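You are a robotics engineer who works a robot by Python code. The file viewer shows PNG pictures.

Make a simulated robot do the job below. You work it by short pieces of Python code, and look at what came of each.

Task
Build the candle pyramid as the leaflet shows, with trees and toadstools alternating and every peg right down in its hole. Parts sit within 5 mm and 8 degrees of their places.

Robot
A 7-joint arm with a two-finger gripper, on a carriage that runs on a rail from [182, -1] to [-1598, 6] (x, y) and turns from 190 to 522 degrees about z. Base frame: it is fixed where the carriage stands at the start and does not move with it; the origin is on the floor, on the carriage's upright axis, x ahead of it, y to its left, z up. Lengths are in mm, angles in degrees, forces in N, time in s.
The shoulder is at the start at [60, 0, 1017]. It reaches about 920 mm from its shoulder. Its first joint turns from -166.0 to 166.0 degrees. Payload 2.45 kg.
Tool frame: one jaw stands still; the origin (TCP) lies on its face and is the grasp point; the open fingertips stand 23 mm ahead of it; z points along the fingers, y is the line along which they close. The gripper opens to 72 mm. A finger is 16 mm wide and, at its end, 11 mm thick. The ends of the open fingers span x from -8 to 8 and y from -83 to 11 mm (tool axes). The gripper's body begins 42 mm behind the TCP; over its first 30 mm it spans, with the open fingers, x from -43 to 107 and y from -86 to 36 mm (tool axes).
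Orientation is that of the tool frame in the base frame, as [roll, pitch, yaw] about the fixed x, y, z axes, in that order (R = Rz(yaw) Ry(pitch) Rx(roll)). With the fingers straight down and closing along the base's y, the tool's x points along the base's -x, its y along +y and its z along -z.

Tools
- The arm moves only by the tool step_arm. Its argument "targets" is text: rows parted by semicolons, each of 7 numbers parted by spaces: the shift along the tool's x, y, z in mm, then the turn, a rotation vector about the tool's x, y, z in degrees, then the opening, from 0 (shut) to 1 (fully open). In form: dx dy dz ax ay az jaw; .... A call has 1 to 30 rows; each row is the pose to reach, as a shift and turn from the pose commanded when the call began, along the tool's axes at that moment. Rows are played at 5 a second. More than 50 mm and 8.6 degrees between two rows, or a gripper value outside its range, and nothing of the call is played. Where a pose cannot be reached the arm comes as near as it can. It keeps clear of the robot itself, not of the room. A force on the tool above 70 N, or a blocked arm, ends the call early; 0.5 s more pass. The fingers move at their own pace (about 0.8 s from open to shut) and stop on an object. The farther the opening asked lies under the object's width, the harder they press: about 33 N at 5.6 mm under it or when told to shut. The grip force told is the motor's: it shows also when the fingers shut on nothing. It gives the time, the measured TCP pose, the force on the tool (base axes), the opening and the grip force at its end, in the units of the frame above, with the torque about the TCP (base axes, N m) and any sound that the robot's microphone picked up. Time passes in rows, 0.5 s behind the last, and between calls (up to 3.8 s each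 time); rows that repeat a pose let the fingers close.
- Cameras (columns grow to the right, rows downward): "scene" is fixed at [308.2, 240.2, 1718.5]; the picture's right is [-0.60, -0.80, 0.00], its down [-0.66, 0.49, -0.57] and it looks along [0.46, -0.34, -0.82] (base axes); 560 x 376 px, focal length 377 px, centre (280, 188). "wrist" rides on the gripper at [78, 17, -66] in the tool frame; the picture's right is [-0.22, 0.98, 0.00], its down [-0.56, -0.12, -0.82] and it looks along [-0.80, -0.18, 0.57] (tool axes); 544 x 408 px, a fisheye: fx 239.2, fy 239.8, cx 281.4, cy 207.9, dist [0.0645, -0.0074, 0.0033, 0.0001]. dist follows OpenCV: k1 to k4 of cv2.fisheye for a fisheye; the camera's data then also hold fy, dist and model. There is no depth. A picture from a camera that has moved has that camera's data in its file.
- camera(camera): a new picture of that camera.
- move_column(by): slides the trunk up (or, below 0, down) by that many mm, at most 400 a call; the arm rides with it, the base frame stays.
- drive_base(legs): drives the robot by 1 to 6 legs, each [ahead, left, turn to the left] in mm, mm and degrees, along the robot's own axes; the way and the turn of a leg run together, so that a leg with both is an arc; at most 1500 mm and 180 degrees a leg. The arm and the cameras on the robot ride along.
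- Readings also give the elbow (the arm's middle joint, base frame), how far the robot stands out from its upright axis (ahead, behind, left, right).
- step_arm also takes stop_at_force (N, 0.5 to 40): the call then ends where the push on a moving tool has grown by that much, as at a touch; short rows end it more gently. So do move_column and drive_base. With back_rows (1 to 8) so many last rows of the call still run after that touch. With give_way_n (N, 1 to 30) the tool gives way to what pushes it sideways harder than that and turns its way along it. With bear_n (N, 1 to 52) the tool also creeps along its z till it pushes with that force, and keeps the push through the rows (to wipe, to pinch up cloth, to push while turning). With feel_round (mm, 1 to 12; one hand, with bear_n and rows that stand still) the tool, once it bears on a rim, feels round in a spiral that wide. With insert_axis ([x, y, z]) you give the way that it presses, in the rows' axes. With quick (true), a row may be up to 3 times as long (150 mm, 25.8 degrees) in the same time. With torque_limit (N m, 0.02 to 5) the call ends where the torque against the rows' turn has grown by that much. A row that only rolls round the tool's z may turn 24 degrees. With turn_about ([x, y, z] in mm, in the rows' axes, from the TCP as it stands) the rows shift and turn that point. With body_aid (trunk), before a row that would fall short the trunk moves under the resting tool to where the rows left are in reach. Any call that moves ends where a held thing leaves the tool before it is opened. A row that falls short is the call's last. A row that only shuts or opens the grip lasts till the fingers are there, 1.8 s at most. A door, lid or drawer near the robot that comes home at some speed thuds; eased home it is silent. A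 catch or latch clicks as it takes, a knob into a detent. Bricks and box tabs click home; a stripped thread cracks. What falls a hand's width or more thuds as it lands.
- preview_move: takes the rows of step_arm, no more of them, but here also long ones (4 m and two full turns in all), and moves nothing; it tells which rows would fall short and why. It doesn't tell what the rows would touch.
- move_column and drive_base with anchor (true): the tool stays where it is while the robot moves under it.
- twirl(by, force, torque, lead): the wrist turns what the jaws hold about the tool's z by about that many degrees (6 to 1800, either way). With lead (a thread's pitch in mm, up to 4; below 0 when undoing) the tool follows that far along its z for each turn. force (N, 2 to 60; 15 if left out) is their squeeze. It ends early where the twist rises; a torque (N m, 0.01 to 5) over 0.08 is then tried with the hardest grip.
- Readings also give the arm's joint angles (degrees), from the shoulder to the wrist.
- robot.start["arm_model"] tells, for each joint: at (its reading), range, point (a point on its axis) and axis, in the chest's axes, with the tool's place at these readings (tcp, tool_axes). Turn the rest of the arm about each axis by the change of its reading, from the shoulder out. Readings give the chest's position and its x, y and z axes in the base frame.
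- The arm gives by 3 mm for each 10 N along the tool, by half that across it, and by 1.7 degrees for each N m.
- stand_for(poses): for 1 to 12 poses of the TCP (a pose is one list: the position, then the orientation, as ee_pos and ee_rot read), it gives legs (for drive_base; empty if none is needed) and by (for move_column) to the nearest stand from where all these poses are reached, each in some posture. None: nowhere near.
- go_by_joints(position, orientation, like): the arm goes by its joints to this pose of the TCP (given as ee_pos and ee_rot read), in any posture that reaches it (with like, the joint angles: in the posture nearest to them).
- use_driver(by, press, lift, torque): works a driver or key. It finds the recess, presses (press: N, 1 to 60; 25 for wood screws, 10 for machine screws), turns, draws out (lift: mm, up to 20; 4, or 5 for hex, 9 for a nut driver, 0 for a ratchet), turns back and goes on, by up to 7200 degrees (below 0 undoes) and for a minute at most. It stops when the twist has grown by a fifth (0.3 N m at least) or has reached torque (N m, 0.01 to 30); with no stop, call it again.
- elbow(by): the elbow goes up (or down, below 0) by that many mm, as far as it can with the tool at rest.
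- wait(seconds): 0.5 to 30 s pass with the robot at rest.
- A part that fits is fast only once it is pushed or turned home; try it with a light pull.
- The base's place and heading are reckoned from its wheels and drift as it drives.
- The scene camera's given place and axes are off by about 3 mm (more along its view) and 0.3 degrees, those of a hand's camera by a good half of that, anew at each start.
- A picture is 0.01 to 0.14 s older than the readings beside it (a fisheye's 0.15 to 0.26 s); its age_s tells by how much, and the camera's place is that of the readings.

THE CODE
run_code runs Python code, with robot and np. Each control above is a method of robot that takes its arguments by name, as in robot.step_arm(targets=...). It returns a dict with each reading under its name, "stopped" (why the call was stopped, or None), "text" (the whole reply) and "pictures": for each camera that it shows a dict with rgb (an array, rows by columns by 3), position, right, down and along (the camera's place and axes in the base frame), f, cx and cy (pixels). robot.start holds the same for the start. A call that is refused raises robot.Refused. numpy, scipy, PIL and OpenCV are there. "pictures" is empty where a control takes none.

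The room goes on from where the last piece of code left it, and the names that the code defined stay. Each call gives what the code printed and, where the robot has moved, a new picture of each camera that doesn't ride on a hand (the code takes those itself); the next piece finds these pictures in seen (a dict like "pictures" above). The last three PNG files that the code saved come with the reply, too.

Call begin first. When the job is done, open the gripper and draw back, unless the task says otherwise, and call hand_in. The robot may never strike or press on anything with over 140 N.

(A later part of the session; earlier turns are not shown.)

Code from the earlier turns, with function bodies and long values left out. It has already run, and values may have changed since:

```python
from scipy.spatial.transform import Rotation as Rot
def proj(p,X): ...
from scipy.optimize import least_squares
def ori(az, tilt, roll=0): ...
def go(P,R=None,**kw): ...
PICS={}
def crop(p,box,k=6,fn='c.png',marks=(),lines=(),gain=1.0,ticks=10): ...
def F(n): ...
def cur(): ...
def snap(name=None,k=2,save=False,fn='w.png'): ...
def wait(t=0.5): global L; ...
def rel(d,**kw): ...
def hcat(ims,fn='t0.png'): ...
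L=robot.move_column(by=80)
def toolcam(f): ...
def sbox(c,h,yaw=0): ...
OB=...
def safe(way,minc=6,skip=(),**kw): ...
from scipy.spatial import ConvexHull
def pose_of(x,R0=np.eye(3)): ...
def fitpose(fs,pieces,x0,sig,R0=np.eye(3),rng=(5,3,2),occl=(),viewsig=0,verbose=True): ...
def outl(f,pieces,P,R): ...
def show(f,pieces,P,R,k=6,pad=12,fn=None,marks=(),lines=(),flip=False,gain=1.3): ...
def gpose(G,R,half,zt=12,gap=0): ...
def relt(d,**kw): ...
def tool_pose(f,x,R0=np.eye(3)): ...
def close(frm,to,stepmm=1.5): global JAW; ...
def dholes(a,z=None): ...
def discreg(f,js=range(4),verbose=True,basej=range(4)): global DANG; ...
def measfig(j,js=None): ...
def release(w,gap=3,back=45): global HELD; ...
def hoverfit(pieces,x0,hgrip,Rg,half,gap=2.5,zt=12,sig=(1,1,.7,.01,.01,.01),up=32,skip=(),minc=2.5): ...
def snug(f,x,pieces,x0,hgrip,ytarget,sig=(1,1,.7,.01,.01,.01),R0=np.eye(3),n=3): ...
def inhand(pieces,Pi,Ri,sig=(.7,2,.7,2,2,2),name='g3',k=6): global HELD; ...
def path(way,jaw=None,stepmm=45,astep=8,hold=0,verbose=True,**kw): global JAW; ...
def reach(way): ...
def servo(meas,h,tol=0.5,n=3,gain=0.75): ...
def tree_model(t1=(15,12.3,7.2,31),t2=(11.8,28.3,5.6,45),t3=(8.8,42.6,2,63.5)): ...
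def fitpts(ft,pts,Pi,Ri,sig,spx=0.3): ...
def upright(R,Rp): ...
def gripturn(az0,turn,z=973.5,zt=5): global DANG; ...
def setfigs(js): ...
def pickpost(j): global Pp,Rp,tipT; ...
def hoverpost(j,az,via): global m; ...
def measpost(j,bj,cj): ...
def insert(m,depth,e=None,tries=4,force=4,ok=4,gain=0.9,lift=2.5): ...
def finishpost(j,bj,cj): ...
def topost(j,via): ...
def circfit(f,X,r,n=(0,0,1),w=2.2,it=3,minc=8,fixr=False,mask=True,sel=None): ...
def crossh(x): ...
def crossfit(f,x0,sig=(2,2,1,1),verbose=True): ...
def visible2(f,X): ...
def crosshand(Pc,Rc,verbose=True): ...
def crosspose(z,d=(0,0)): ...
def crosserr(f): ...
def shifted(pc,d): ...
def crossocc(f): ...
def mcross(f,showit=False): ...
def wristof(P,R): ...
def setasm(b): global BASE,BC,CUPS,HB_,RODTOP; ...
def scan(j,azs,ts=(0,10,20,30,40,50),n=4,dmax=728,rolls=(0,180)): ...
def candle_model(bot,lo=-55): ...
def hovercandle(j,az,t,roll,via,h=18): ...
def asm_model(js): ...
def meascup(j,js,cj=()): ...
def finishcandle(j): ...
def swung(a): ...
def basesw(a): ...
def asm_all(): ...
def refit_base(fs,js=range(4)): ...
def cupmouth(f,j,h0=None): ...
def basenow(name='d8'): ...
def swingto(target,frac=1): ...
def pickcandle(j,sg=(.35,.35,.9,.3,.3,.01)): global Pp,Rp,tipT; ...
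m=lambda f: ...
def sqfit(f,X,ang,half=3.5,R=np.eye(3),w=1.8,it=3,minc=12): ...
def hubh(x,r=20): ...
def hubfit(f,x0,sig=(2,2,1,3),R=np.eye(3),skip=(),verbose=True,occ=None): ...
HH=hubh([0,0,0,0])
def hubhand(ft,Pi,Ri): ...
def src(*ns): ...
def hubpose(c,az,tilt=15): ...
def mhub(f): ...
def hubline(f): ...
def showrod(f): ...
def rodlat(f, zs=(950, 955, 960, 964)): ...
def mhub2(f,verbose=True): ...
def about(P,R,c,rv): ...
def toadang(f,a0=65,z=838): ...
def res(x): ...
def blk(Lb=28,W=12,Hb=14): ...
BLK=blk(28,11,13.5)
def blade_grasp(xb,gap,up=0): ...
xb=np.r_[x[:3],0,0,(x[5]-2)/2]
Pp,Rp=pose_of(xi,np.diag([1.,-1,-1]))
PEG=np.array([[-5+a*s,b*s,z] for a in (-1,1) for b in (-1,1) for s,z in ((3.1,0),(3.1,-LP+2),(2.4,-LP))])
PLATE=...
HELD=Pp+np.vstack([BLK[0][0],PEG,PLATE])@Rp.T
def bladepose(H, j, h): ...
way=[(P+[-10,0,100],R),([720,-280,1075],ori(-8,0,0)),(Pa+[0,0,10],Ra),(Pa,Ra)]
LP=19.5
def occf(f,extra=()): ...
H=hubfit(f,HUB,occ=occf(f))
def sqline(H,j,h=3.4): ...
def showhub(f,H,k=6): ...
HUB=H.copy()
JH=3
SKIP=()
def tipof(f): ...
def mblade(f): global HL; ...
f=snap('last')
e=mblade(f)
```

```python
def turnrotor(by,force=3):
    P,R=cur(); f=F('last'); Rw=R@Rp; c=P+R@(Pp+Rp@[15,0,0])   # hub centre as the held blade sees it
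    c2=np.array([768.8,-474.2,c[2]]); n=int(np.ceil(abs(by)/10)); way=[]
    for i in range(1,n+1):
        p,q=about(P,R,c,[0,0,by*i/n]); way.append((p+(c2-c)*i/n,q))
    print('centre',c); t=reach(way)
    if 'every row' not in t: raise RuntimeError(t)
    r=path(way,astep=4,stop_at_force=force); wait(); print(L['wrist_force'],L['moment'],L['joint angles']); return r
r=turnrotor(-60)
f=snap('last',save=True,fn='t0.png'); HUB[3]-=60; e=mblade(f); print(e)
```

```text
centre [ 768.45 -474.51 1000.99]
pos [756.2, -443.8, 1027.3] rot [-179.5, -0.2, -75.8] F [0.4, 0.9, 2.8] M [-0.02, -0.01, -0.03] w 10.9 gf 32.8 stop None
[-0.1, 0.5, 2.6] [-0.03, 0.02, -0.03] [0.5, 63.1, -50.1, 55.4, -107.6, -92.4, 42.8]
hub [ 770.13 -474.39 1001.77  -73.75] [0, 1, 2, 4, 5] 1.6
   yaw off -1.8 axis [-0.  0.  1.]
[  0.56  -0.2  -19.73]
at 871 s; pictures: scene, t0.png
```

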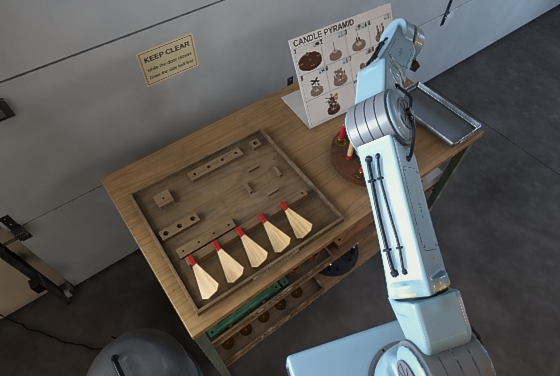

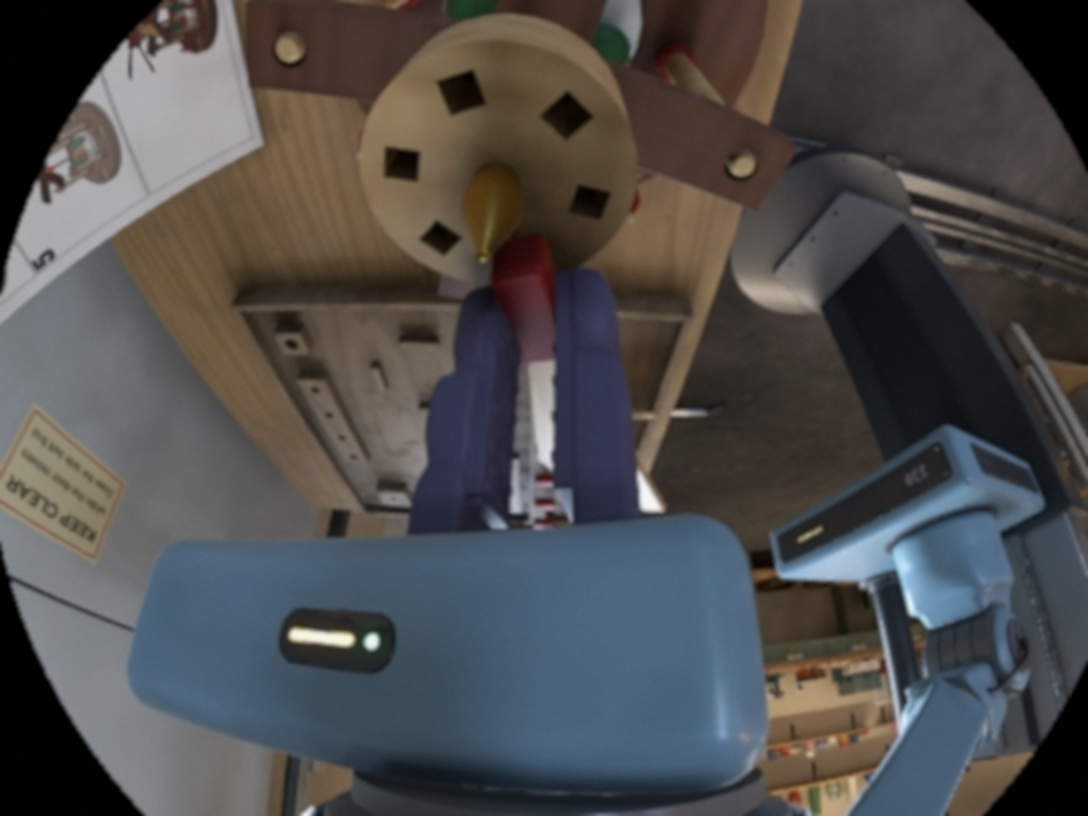

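```python
release(18,gap=3,back=45); wait(); f=snap('rel1',save=True,fn='t0.png'); print(L['wrist_force'])
def hub6(x): 
    R_=Rot.from_rotvec(np.radians([x[4],x[5],0])).as_matrix()@Rot.from_euler('z',x[3],degrees=True).as_matrix(); return x[:3]+HH@R_.T,R_
def hubfit6(f,x0,sig=(2,2,.7,5,3,3),skip=(),occ=None,verbose=True,w0=2.6):
    x=np.r_[x0,0,0][:6].astype(float); x0=x.copy()
    for it in range(2):
        ob=[]; hs,R_=hub6(x); tipuv=proj(f,np.linspace(x[:3],x[:3]+R_[:,2]*25,12)); sc=240/np.linalg.norm(f['position']-x[:3])
        for j,h in enumerate(hs):
            if j in skip or not visible2(f,h) or np.linalg.norm(tipuv-proj(f,h),axis=1).min()<7.5*sc: continue
            if occ is not None and occ(proj(f,h),4.5*sc): continue
            o=sqfit(f,h,60*j,3.35,R=R_,w=w0 if it==0 else 1.8)
            if o and o[3]<.25 and 2.8<o[2]<3.9: ob.append((j,o[0]))
        if not ob: print('hub: no holes seen'); return None
        s=least_squares(lambda x:np.r_[np.ravel([(proj(f,hub6(x)[0][j])-u)/.25 for j,u in ob]),(x-x0)/np.array(sig)],x); x=s.x
    if verbose: print('hub',x,[j for j,_ in ob],np.abs(s.fun[:-6]).max().round(1))
    return x
print(HH)
H6=hubfit6(f,[769,-474,1000.8,-73.8],skip=(3,))
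```

```text
jaw 15.5 0.1 F [-0.8, 0.1, 0.1] None
pos [753.9, -446.3, 1070.9] rot [-179.5, -0.4, -75.9] F [0.4, 0.7, -0.2] M [0.01, 0.0, 0.01] w 18.0 gf 0.0 stop None
[-0.9, -0.1, -0.3]
[[ 20.     0.     0.  ]
 [ 10.    17.32   0.  ]
 [-10.    17.32   0.  ]
 [-20.     0.     0.  ]
 [-10.   -17.32   0.  ]
 [ 10.   -17.32   0.  ]]
hub [ 769.21 -473.89 1001.56  -75.45   -1.17   -0.94] [0, 1, 2, 4, 5] 0.6
at 876 s; pictures: scene, t0.png
```

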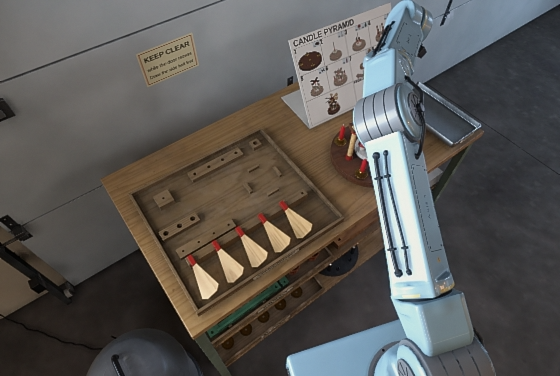

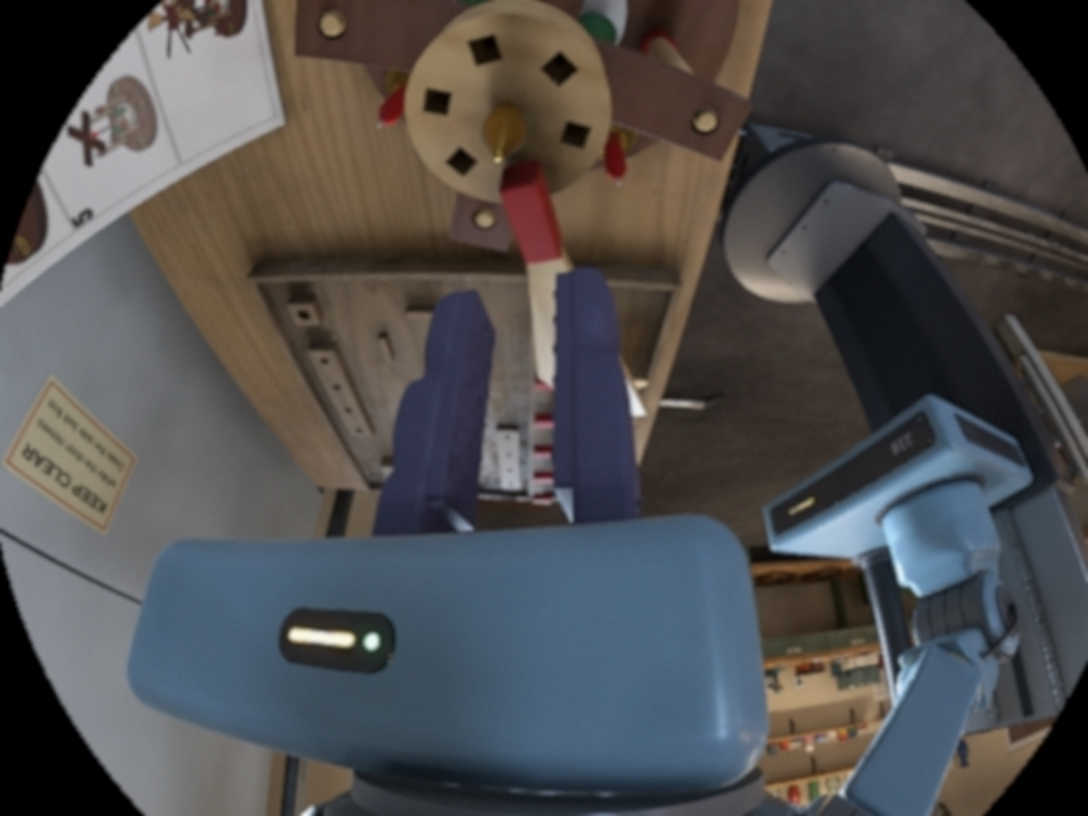

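```python
def setrotor(H,js):
    for k in [k for k in OB if k.startswith('RB') or k.startswith('RP')]: OB.pop(k)
    for j in js:
        a=H[3]+60*j; u=np.array([np.cos(np.radians(a)),np.sin(np.radians(a)),0]); c=np.array([H[0],H[1],1001.])
        OB['RB%d'%j]=sbox(c+u*29+[0,0,7],[14,5.7,7],a)
        for i,(r0,r1) in enumerate(((43,70),(70,97),(97,124),(124,152))):
            q=(r1-43)/107; OB['RP%d_%d'%(j,i)]=sbox(c+u*(r0+r1)/2+[0,0,7],[(r1-r0)/2,8+24*q,8+20*q],a)
HUB=H6[:4].copy(); DONE=[3]; setrotor(HUB,DONE)
VIA=(np.array([715,-270,1097.]),ori(-8,0,0))
def prepick(j):
    global xb
    xb=np.array([772.3+2.05*(5-j),-188.5+76*(5-j),799.2,0,0,-1.6]); sk=('blade%d'%j,)
    Pg,Rg=blade_grasp(xb,4,24); P,R=cur()
    way=([([P[0],P[1],1097],R),VIA] if P[1]<-300 else [])+[(Pg+[0,0,70],Rg),(Pg,Rg)]
    safe(way,jaw=22/72,minc=4,skip=sk); wait(); f=snap('g0')
    x=fitpose([f],BLK,xb,(3,3,.3,.5,.5,2),rng=(8,5,3,2)); print('in tool',tool_pose(f,x)[0],L['joint angles'])
    xb=np.r_[x[:2],799.2,0,0,x[5]]
    return show(f,BLK,*pose_of(x),k=5,pad=25)
prepick(4).save('t0.png')
```

```text
pos [755.8, -119.6, 852.5] rot [-179.6, 0.1, -1.7] F [0.2, 0.8, -0.1] M [0.0, -0.02, -0.03] w 21.9 gf 0.1 stop None
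fit [ 774.49 -114.54  799.26   -0.61    0.01   -1.33] [(86, -0.14, 0.2)] 
in tool [19.63 -4.86 52.43] [-33.0, 59.8, -36.7, 99.1, -114.2, -47.1, -39.1]
at 880 s; pictures: scene, t0.png
```

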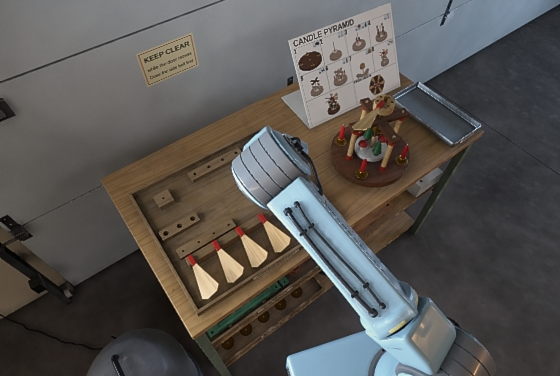

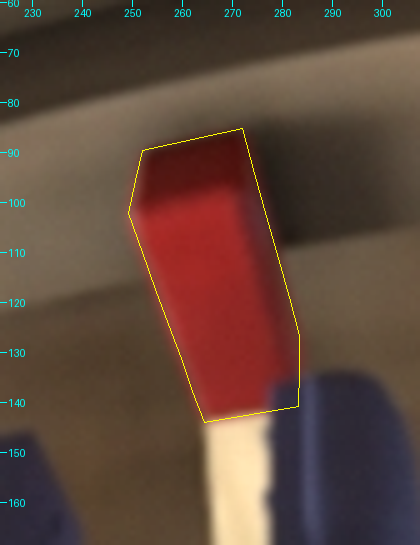

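```python
R0B=np.diag([1.,-1,-1])
def pick(j):
    global xb,Pp,Rp,HELD
    Pg,Rg=blade_grasp(xb,4,18); go(Pg,Rg,stop_at_force=3,verbose=False); wait(); f=snap('g0')
    x=fitpose([f],BLK,xb,(1.5,1.5,.3,.5,.5,2)); t=tool_pose(f,x)[0]; print('in tool',t)
    if not(-13<t[1]<-7 and 15.5<t[0]<21): raise RuntimeError('off')
    xb=np.r_[x[:2],799.2,0,0,(x[5]+xb[5])/2]
    Pg,Rg=blade_grasp(xb,3); r=go(Pg,Rg,stop_at_force=3,verbose=False)
    if r['stopped']: raise RuntimeError(r['stopped'])
    wait(); f=snap('g1'); x=fitpose([f],BLK,xb,(1.5,1.5,.3,.5,.5,1))
    f,x=snug(f,x,BLK,xb,[-18.5,0,7],-6.0,sig=(1.5,1.5,.3,.5,.5,1)); Pi,Ri=tool_pose(f,x); print(Pi,L['wrist_force'])
    if not(-7.2<Pi[1]<-4.8 and 16.5<Pi[0]<20 and 24<Pi[2]<27.5): raise RuntimeError('off')
    close(19,9); r=rel([0,0,32],stop_at_force=6,stepmm=3)
    if r['stopped']: raise RuntimeError(r['stopped'])
    for k in ('blade%d'%j,'bladeblk%d'%j): OB.pop(k,None)
    wait(); f=snap('g3'); ft=toolcam(f)
    xi=fitpose([ft],BLK,[Pi[0],-5.45,Pi[2],0,0,0],(.7,.4,.5,.6,1,.6),R0=R0B); Pp,Rp=pose_of(xi,R0B)
    HELD=Pp+np.vstack([BLK[0][0],PEG,PLATE])@Rp.T; print(L['gripper_width'])
    return show(ft,BLK+[(PEG,None)],Pp,Rp,k=7)
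pick(4).save('t0.png')
```

```text
fit [ 774.21 -115.74  799.2    -0.42   -0.05   -1.37] [(85, -0.1, 0.2)] 
in tool [16.24 -9.66 43.44]
fit [ 774.87 -114.44  799.08   -0.19   -0.29   -0.3 ] [(84, 0.04, 0.32)] 
grip point in tool [ 1.01 -7.49 17.56]
fit [ 773.45 -114.88  799.11   -0.22   -0.37   -0.09] [(79, 0.07, 0.28)] 
grip point in tool [ 0.76 -6.41 17.26]
[19.29 -6.73 24.15] [-0.4, 0.1, -0.1]
closed 10.7 31.9 F [-0.1, 1.4, 0.3] None
pos [755.6, -122.5, 854.7] rot [179.9, 0.0, -1.0] F [-0.1, -0.7, -0.5] M [0.01, -0.02, 0.02] w 10.7 gf 32.3 stop None
fit [19.44 -5.36 24.22 -0.31  0.28 -0.11] [(46, -0.03, 0.34)] 
10.7
at 890 s; pictures: scene, t0.png
```

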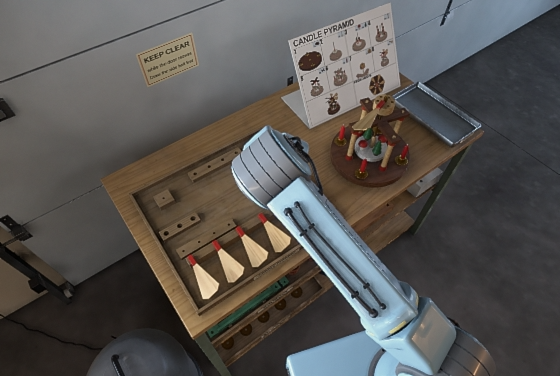

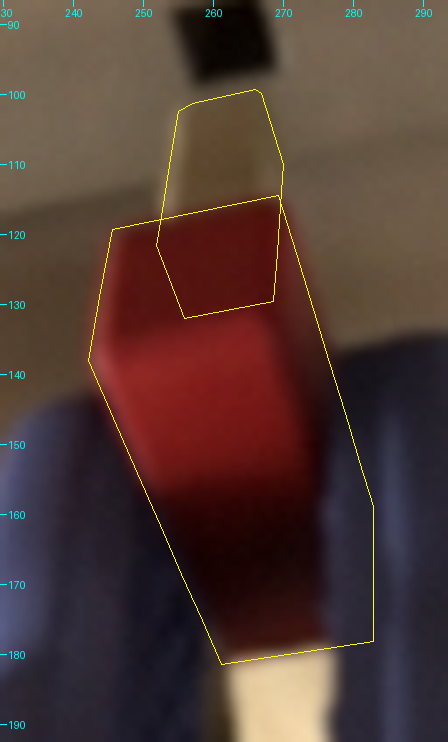

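```python
def blockpts(x,j):
    hs,R_=hub6(x); Rb_=R_@Rot.from_euler('z',60*j+180,degrees=True).as_matrix()
    return hs[j]+(BLK[0][0]+[5,0,0])@Rb_.T
def mblade(f):
    global HL
    x=hubfit6(f,HL,sig=(1.5,1.5,.7,3,1.5,1.5),occ=occf(f,[blockpts(HL,j) for j in DONE]),skip=DONE)
    if x is None: x=HL
    global HM; HM=x
    Rw=f['TR']@Rp; da=(np.degrees(np.arctan2(Rw[1,0],Rw[0,0]))-x[3]-60*JH)%360-180
    print('   yaw off %.1f'%da)
    return tipof(f)-hub6(x)[0][JH]
def sqline(x,j,h=3.4):
    hs,R_=hub6(np.r_[x,0,0][:6]); a=np.radians(60*j); u=R_@[np.cos(a),np.sin(a),0]; v=R_@[-np.sin(a),np.cos(a),0]
    return [hs[j]+h*(p*u+q*v) for p,q in ((1,1),(1,-1),(-1,-1),(-1,1),(1,1))]
def carry(j,h=25):
    global JH,HL,HUB
    JH=j; Pa,Ra=bladepose(HUB,j,h); P,R=cur()
    safe([(P+[-5,0,90],R),VIA,([Pa[0],Pa[1],1097],Ra),(Pa,Ra)],minc=5); wait(); f=snap('p0'); print(L['joint angles'])
    HL=np.r_[HUB[:4],0,0]
    x=hubfit6(f,HL,sig=(2,2,.7,5,2,2),occ=occf(f,[blockpts(HL,k) for k in DONE]),skip=DONE,w0=3.2)
    if x is not None: HL=x
    return f
f=carry(4); print(mblade(f)); showhub(f,HM).save('t0.png')
```

```text
pos [733.4, -470.6, 1070.7] rot [-179.9, 0.3, -15.7] F [-0.5, 0.0, -0.1] M [0.01, -0.02, -0.01] w 10.7 gf 32.0 stop None
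[6.6, 59.1, -43.1, 50.2, -113.9, -97.8, -12.9]
hub [ 768.46 -473.65 1001.25  -75.4    -1.28   -1.01] [0, 1, 2, 4, 5] 0.3
hub [ 768.45 -473.64 1001.19  -75.39   -1.46   -1.08] [0, 1, 2, 4, 5] 0.2
   yaw off -0.2
[-0.8  -0.21 25.82]
at 893 s; pictures: scene, t0.png
```

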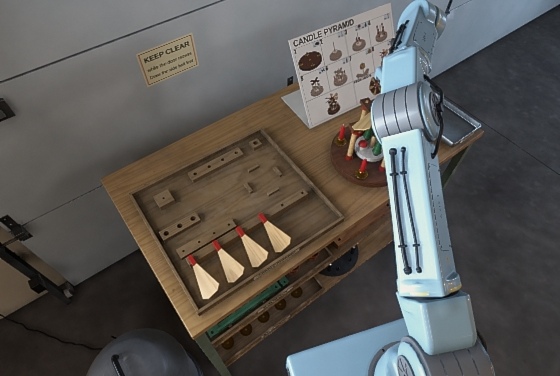

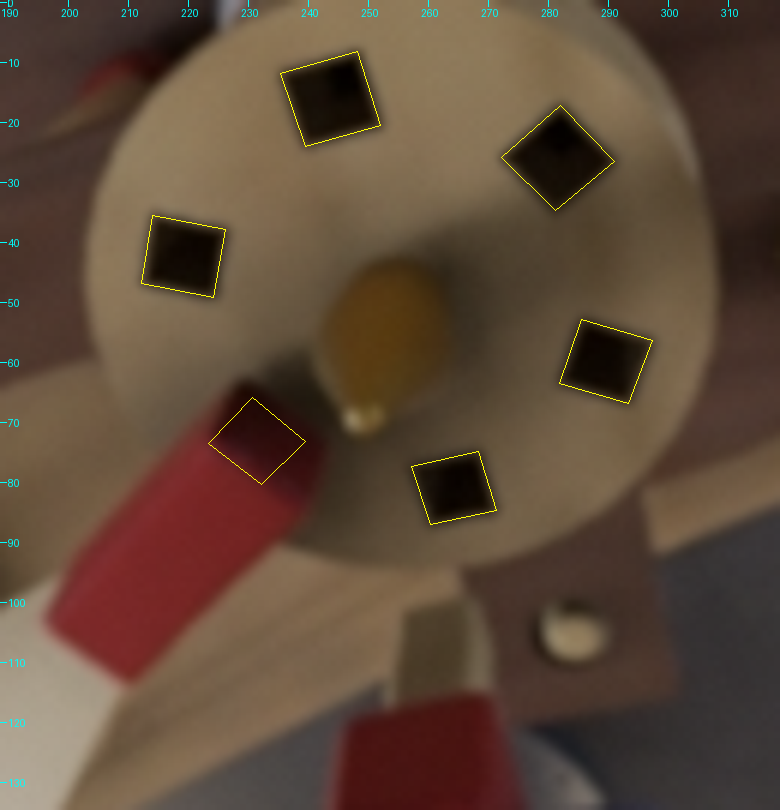

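```python
def lower(e):
    rel([-e[0],-e[1],-(e[2]-6)],stop_at_force=3,verbose=False)
    e=servo(mblade,2.8,tol=0.5,n=3,gain=0.7)
    r=rel([0,0,-(e[2]+LP+4)],stop_at_force=3,stepmm=1.5); wait(); f=snap('last'); e=mblade(f); print(e,L['wrist_force'],L['moment'])
    return f,e
f,e=lower(mblade(f)); showhub(f,HM).save('t0.png')
```

```text
hub [ 768.45 -473.64 1001.19  -75.39   -1.46   -1.08] [0, 1, 2, 4, 5] 0.2
   yaw off -0.2
hub [ 769.53 -473.63 1002.12  -75.46   -1.31   -0.86] [0, 1, 2, 5] 0.5
   yaw off -0.2
  e [0.03 0.4  5.68] F [0.2, 0.2, -0.3]
hub [ 769.45 -473.05 1001.73  -75.53   -1.39   -0.9 ] [0, 1, 2, 5] 0.2
   yaw off -0.2
  e [ 0.8  -0.18  2.32] F [0.7, 0.5, -0.5]
hub [ 769.49 -473.11 1001.67  -75.55   -1.43   -0.99] [0, 1, 2, 5] 0.2
   yaw off -0.2
  e [ 0.76 -0.13  2.46] F [0.5, 0.6, 0.3]
hub [ 768.87 -473.39 1001.6   -75.41   -1.49   -1.11] [0, 1, 2, 5] 0.2
   yaw off -0.2
  e [ 0.16 -0.91  2.3 ] F [0.3, -0.5, -0.7]
pos [735.4, -470.6, 1026.0] rot [-179.9, 0.3, -15.8] F [-0.7, 0.1, 1.1] M [0.0, -0.02, 0.0] w 10.7 gf 31.9 stop stopped in row 18: the force on the tool changed by as much as was asked; the commanded pose now lies on the row's line, as far along as the tool got
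hub [ 768.5  -473.38 1001.43  -74.44   -0.63   -1.58] [0, 1, 2, 5] 0.3
   yaw off -1.2
[  0.6   -0.07 -18.71] [0.7, 0.3, 1.9] [0.0, 0.01, 0.0]
at 903 s; pictures: scene, t0.png
```

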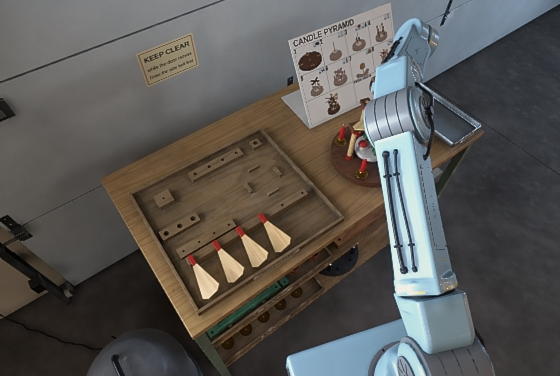

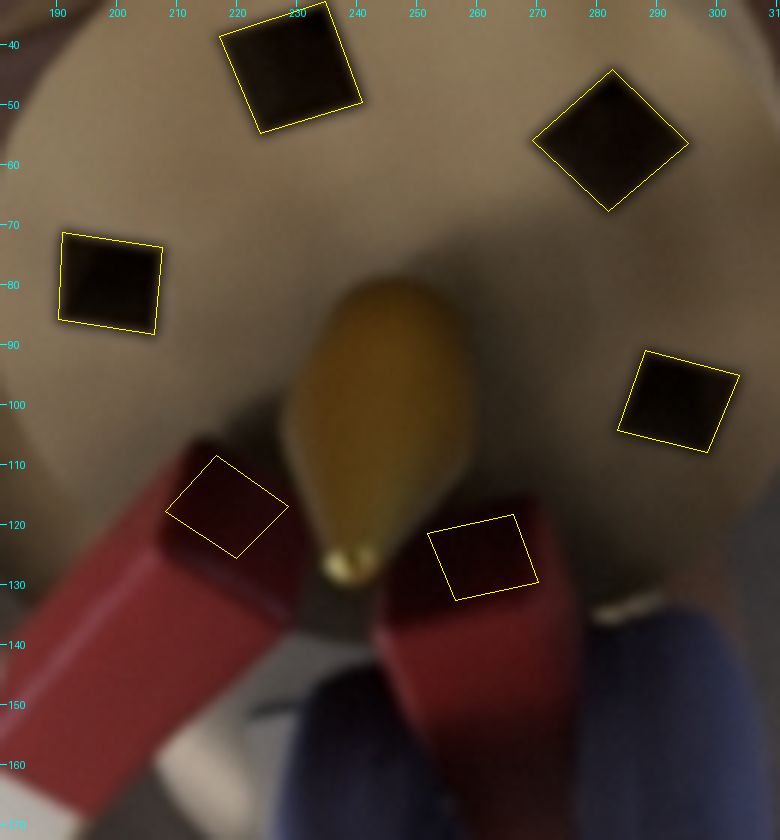

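```python
def finish(turn=-60):
    global HUB,HL,DONE
    DONE=DONE+[JH]
    if turn:
        r=turnrotor(turn,force=4)
        if r['stopped']: raise RuntimeError(r['stopped'])
    r=rel([0,0,-2.5],stop_at_force=4,stepmm=1,verbose=False); wait(); f=snap('last'); print('block bottom',f['TP']+f['TR']@Pp,L['wrist_force'])
    Rw=f['TR']@Rp; a=np.degrees(np.arctan2(Rw[1,0],Rw[0,0]))+180-60*JH; a=(a+180)%360-180
    release(17,gap=2.5,back=45); wait(); f=snap('rel'); print(L['wrist_force'])
    H0=np.array([768.9,-473.8,1001.4,a,0,0])
    x=hubfit6(f,H0,sig=(1.5,1.5,.7,3,2,2),skip=DONE,occ=lambda u,r:any((ConvexHull(proj(f,blockpts(H0,k))).equations@np.r_[u,1]).max()<r for k in DONE)) if len(DONE)<6 else None
    if x is None: x=H0
    HUB=x[:4].copy(); HL=x; setrotor(HUB,DONE)
    return f
f=finish(); showhub(f,HL).save('t0.png')
```

```text
centre [ 769.01 -473.82 1001.64]
pos [755.0, -444.4, 1026.4] rot [-179.9, 0.2, -75.6] F [-0.4, -0.1, 3.5] M [-0.09, -0.01, -0.02] w 10.7 gf 31.8 stop None
[0.7, 0.9, 2.8] [-0.1, 0.02, 0.02] [0.7, 62.7, -48.9, 55.4, -109.0, -92.5, 43.1]
block bottom [ 765.93 -459.49 1000.92] [-1.0, 0.2, 6.7]
jaw 15.7 0.1 F [-0.2, -0.7, 0.1] None
pos [751.8, -446.0, 1069.0] rot [-179.9, 0.6, -75.5] F [-1.3, -0.3, 0.0] M [0.02, 0.0, 0.02] w 17.3 gf 0.0 stop None
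[-0.7, -0.6, 0.2]
hub [ 768.52 -473.99 1000.97 -134.99   -1.31   -0.06] [0, 1, 2, 5] 0.4
at 913 s; pictures: scene, t0.png
```

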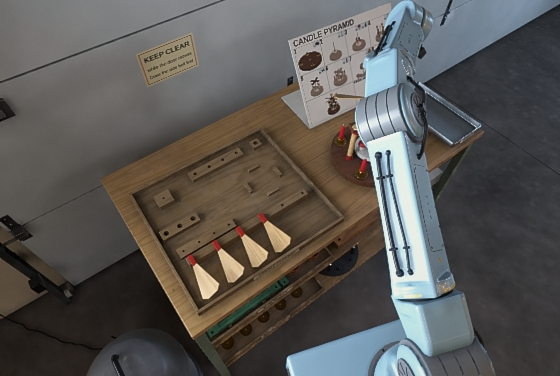

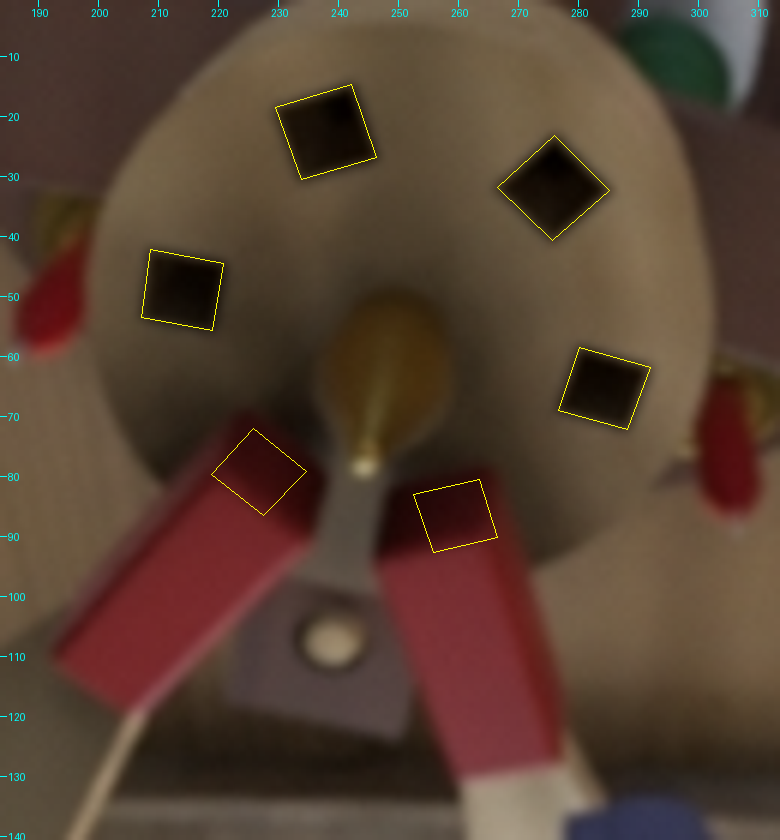

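```python
t=np.linspace(0,2*np.pi,73); print(min(OB['leaflet'](np.c_[769+155*np.cos(t),-474+155*np.sin(t),np.full(73,z)]).min() for z in (980,1035)))
def prepick(j):
    global xb
    xb=np.array([772.3+2.0*(5-j),-188.5+73.7*(5-j),799.2,0,0,-1.6]); sk=('blade%d'%j,)
    Pg,Rg=blade_grasp(xb,4,24); P,R=cur()
    way=([([P[0],P[1],1097],R),VIA] if P[1]<-300 else [])+[(Pg+[0,0,70],Rg),(Pg,Rg)]
    safe(way,jaw=22/72,minc=4,skip=sk); wait(); f=snap('g0')
    x=fitpose([f],BLK,xb,(3,3,.3,.5,.5,2),rng=(8,5,3,2)); print('in tool',tool_pose(f,x)[0],L['joint angles'])
    if np.linalg.norm(x[:2]-xb[:2])>4: raise RuntimeError('not where expected')
    xb=np.r_[x[:2],799.2,0,0,x[5]]
    return show(f,BLK,*pose_of(x),k=5,pad=25)
GL_=np.array([-18.5,0,2.9])
a=prepick(3); b=pick(3); hcat([a,b],'t0.png')
```

```text
153.74969592454173
pos [758.1, -52.9, 850.0] rot [179.9, 0.2, -1.9] F [1.4, 0.1, -0.8] M [0.0, 0.0, -0.01] w 22.2 gf 0.0 stop None
fit [775.96 -41.77 799.26  -0.55  -0.01  -1.03] [(92, -0.11, 0.18)] 
in tool [ 18.25 -10.38  50.7 ] [-39.7, 58.9, -35.1, 100.3, -116.4, -44.9, -31.2]
fit [775.75 -41.4  799.16  -0.45  -0.14  -1.02] [(86, -0.08, 0.29)] 
in tool [17.81 -8.68 42.21]
fit [776.33 -41.87 799.03  -0.21  -0.42  -0.5 ] [(87, 0.05, 0.25)] 
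grip point in tool [-0.83 -8.74 19.54]
fit [775.85 -40.93 799.12  -0.29  -0.31  -0.46] [(78, 0.05, 0.22)] 
grip point in tool [-1.   -5.95 19.48]
[17.5  -6.1  26.47] [0.4, 0.2, -1.5]
closed 11.0 32.8 F [0.6, 0.9, 0.2] None
pos [759.3, -47.0, 856.7] rot [-180.0, -0.2, -1.0] F [-0.2, -0.7, -0.2] M [0.01, -0.01, -0.02] w 11.0 gf 32.9 stop None
fit [17.63 -5.35 26.43 -0.21  0.1  -0.09] [(44, -0.02, 0.22)] 
11.0
at 927 s; pictures: scene, t0.png
```

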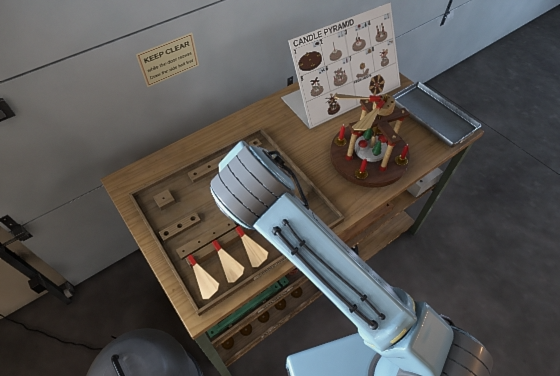

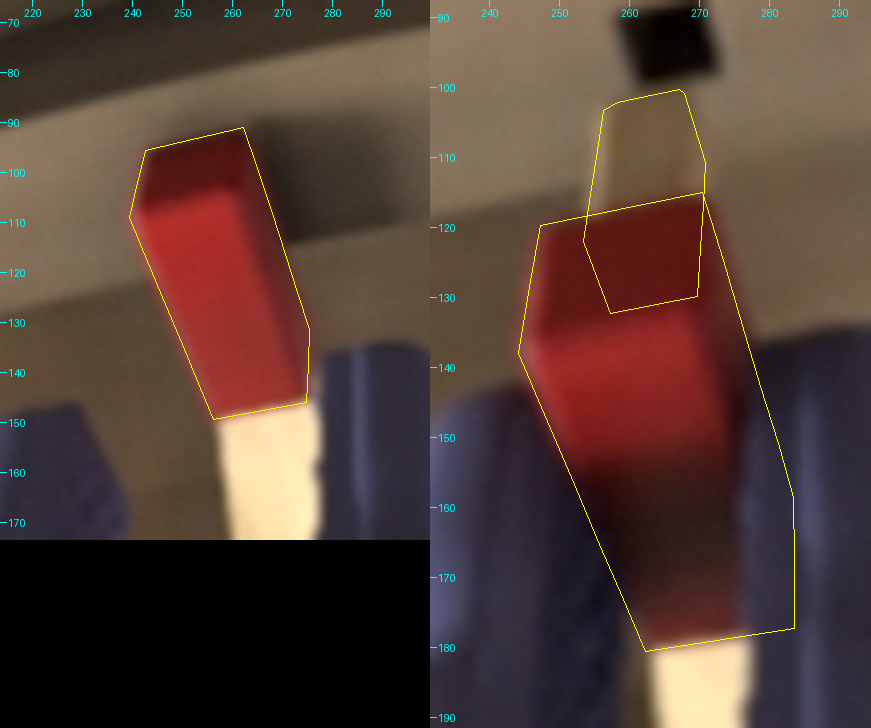

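```python
f=carry(5); a=showhub(f,HL,k=4); f,e=lower(mblade(f)); hcat([a,showhub(f,HM,k=4)],'t0.png'); print(f['TP']+f['TR']@Pp)
```

```text
pos [735.9, -473.2, 1070.7] rot [180.0, 0.1, -15.1] F [-0.2, 0.4, 0.2] M [-0.05, 0.01, 0.03] w 11.0 gf 33.1 stop None
[7.5, 58.9, -41.2, 49.3, -115.5, -97.7, -12.6]
hub [ 769.85 -473.   1000.97 -135.12   -1.08   -0.66] [0, 1, 2, 5] 0.3
hub [ 769.87 -473.01 1001.02 -135.13   -1.36   -0.73] [0, 1, 2, 5] 0.2
   yaw off 0.1
hub [ 769.71 -473.34 1001.24 -135.14   -1.37   -0.43] [0, 1, 2] 0.2
   yaw off 0.1
  e [-0.3  -0.31  5.35] F [-0.2, -0.3, -0.7]
hub [ 768.83 -473.22 1001.71 -135.02   -1.74   -0.22] [0, 1, 2] 0.6
   yaw off 0.0
  e [0.45 0.46 3.85] F [0.2, 0.5, 0.4]
hub [ 768.73 -473.61 1001.84 -135.02   -1.8    -0.09] [0, 1, 2] 0.7
   yaw off -0.0
  e [0.52 0.48 2.9 ] F [-0.5, 0.0, 0.0]
hub [ 769.24 -473.52 1001.18 -135.16   -1.33   -0.52] [0, 1, 2] 0.1
   yaw off 0.1
  e [-1.03  0.34  2.32] F [0.6, -0.4, -0.4]
pos [735.6, -469.4, 1027.3] rot [180.0, 0.1, -15.1] F [-0.3, 0.2, 0.6] M [-0.02, -0.03, 0.0] w 11.0 gf 32.7 stop stopped in row 17: the force on the tool changed by as much as was asked; the commanded pose now lies on the row's line, as far along as the tool got
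hub [ 768.37 -472.37 1001.37 -135.26   -1.6    -0.88] [0, 1, 2] 0.2
   yaw off 0.2
[  0.02   0.1  -19.17] [-0.8, -0.4, 0.5] [-0.05, 0.02, -0.03]
[ 753.95 -468.25 1001.26]
at 940 s; pictures: scene, t0.png
```

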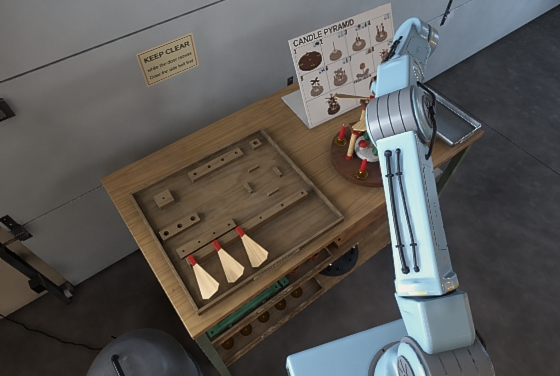

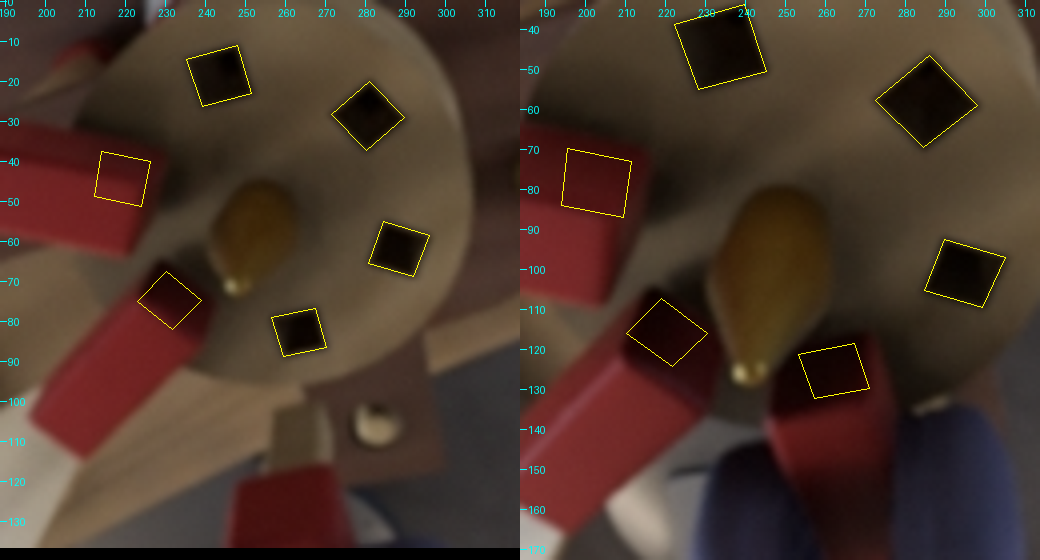

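```python
f=finish(); showhub(f,HL).save('t0.png')
```

```text
centre [ 768.44 -472.15 1001.25]
pos [754.7, -445.2, 1027.3] rot [-179.8, 0.2, -75.4] F [0.5, -0.1, 2.3] M [-0.04, -0.01, 0.0] w 11.0 gf 32.9 stop None
[-0.5, 0.2, 2.1] [-0.04, 0.04, 0.0] [1.5, 62.3, -47.5, 54.9, -110.2, -92.2, 43.3]
block bottom [ 764.86 -460.21 1000.6 ] [0.1, 0.8, 4.4]
jaw 15.3 0.0 F [0.0, -0.7, 0.0] None
pos [751.5, -446.4, 1068.6] rot [-179.7, 0.2, -75.3] F [0.4, 0.9, 0.0] M [0.0, -0.01, -0.01] w 17.0 gf 0.0 stop None
[-0.1, -0.7, -0.7]
hub [ 769.37 -474.65 1001.6   166.01   -0.5     0.19] [0, 1, 2] 0.4
at 951 s; pictures: scene, t0.png
```

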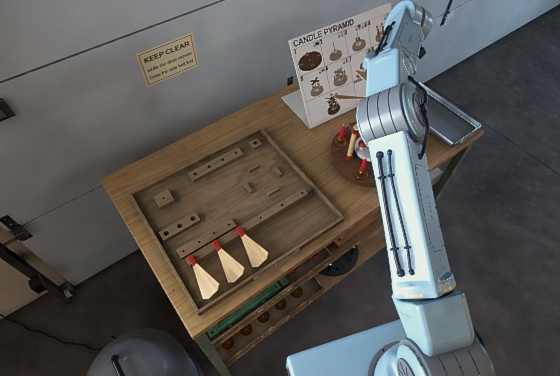

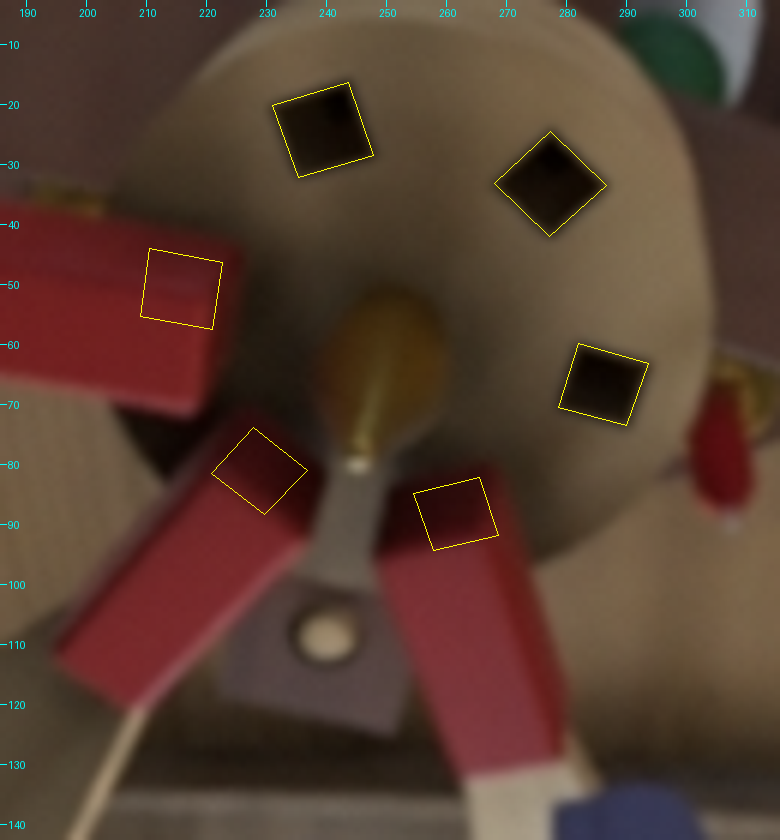

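```python
a=prepick(2); b=pick(2); hcat([a,b],'t0.png')
```

```text
pos [758.9, 25.6, 849.3] rot [179.8, 0.4, -1.8] F [0.0, -0.6, -0.6] M [0.04, -0.02, -0.04] w 22.4 gf 0.1 stop None
fit [778.51  31.67 799.2   -0.53  -0.08  -1.35] [(92, -0.09, 0.18)] 
in tool [21.49 -6.36 49.43] [-47.1, 58.5, -33.4, 99.9, -119.0, -44.1, -21.4]
fit [777.37  32.47 799.22  -0.45  -0.12  -1.31] [(87, -0.1, 0.22)] 
in tool [ 17.14 -10.49  44.55]
fit [778.23  32.43 799.11  -0.29  -0.37  -0.46] [(90, 0.02, 0.27)] 
grip point in tool [-0.03 -9.22 18.64]
fit [778.6   31.97 799.04  -0.2   -0.31  -0.62] [(79, 0.04, 0.28)] 
grip point in tool [ 0.53 -6.31 18.5 ]
[19.08 -6.45 25.35] [-0.3, -0.3, -0.3]
closed 10.8 31.8 F [-1.2, 2.2, 0.3] None
pos [759.7, 25.3, 857.6] rot [-179.7, 0.1, -1.1] F [0.5, 0.4, -0.4] M [-0.02, 0.0, 0.01] w 10.8 gf 32.0 stop None
fit [19.22 -5.3  25.43 -0.28  0.21 -0.18] [(46, 0.01, 0.29)] 
10.8
at 965 s; pictures: scene, t0.png
```

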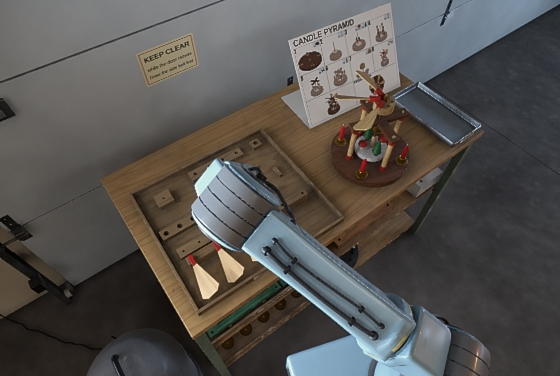

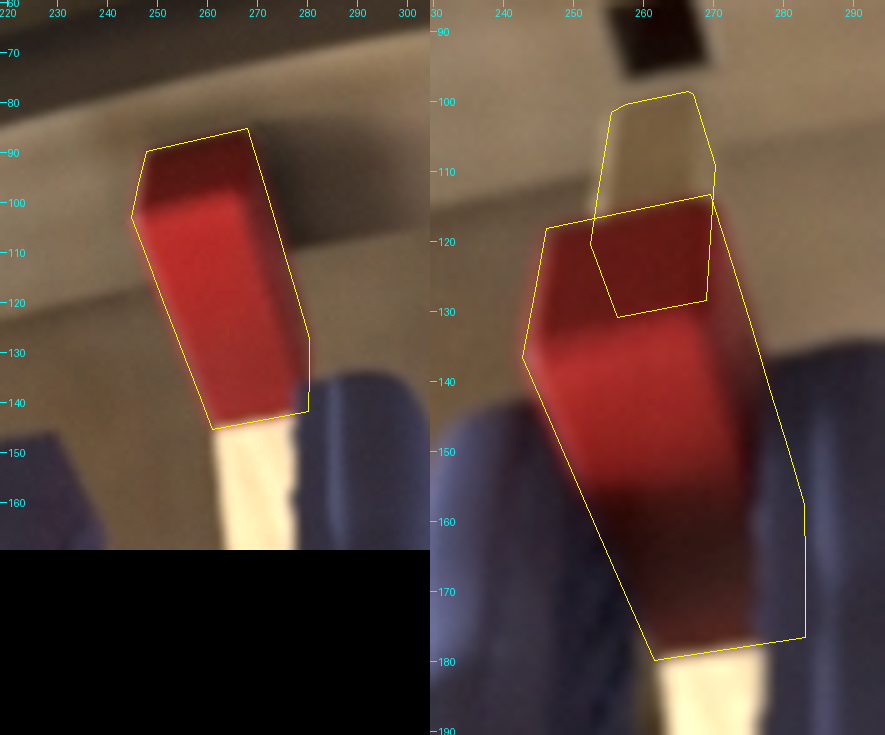

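```python
f=carry(0); PICS['p0_4']=PICS['p0']; a=showhub(f,HL,k=4); f,e=lower(mblade(f)); hcat([a,showhub(f,HM,k=4)],'t0.png'); print(f['TP']+f['TR']@Pp)
```

```text
pos [737.5, -470.7, 1075.9] rot [-179.8, 0.0, -14.3] F [1.7, 0.1, 0.0] M [0.0, 0.05, -0.02] w 10.8 gf 31.9 stop None
[7.8, 58.6, -39.9, 48.8, -116.6, -97.9, -12.7]
hub [ 769.29 -474.16 1001.57  165.98   -0.45   -0.12] [0, 1, 2] 0.2
hub [ 769.29 -474.16 1001.55  165.99   -0.58   -0.09] [0, 1, 2] 0.1
   yaw off -0.0
hub [ 769.05 -472.84 1001.8   165.81   -0.62    0.51] [1, 2] 0.3
   yaw off 0.1
  e [-0.01 -0.64  5.46] F [0.6, 0.5, 0.5]
hub [ 769.34 -473.66 1001.72  165.99   -0.54    0.39] [1, 2] 0.2
   yaw off 0.0
  e [-0.77  0.02  2.36] F [0.1, -0.3, -0.2]
hub [ 769.45 -473.67 1001.74  165.94   -0.55    0.46] [1, 2] 0.3
   yaw off -0.0
  e [-0.85  0.01  2.26] F [-0.7, 0.0, -0.3]
hub [ 769.47 -473.66 1001.73  165.89   -0.54    0.44] [1, 2] 0.2
   yaw off 0.0
  e [-0.87 -0.01  2.27] F [0.5, 0.0, -0.2]
pos [735.3, -471.2, 1026.2] rot [-180.0, 0.1, -14.2] F [0.6, 0.1, 1.0] M [-0.04, 0.0, -0.06] w 10.8 gf 32.4 stop stopped in row 17: the force on the tool changed by as much as was asked; the commanded pose now lies on the row's line, as far along as the tool got
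hub [ 769.59 -473.6  1001.41  165.68   -0.36   -0.68] [1, 2] 0.2
   yaw off 0.3
[  0.12  -0.06 -19.49] [-0.4, 0.2, 0.9] [0.0, -0.02, -0.05]
[ 755.14 -469.84 1001.17]
at 979 s; pictures: scene, t0.png
```

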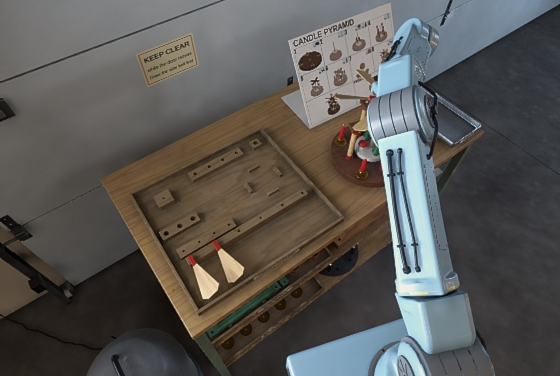

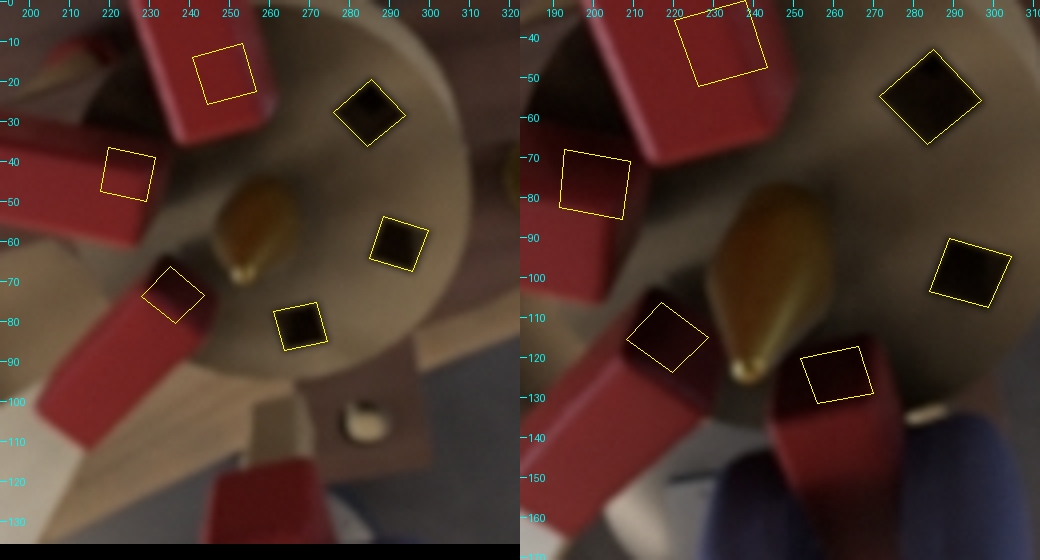

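```python
f=finish(); showhub(f,HL).save('t0.png')
```

```text
centre [ 769.69 -473.49 1001.22]
pos [753.5, -442.8, 1027.8] rot [179.9, -0.1, -74.1] F [1.0, -0.7, -0.6] M [-0.03, 0.02, 0.01] w 10.8 gf 31.8 stop None
[0.7, 0.6, -0.3] [-0.01, 0.04, -0.02] [1.1, 61.8, -47.0, 55.9, -111.4, -91.3, 41.8]
block bottom [ 765.34 -459.59 1001.77] [-0.4, -0.5, 3.5]
jaw 16.1 0.1 F [-0.6, 0.2, -0.7] None
pos [752.7, -444.1, 1068.6] rot [179.7, 0.2, -74.1] F [0.5, 0.6, -0.6] M [-0.03, -0.02, -0.01] w 16.9 gf 0.1 stop None
[0.6, -0.9, 0.7]
hub [ 769.26 -474.37 1001.22  106.66   -0.74   -0.7 ] [1, 2] 0.3
at 989 s; pictures: scene, t0.png
```

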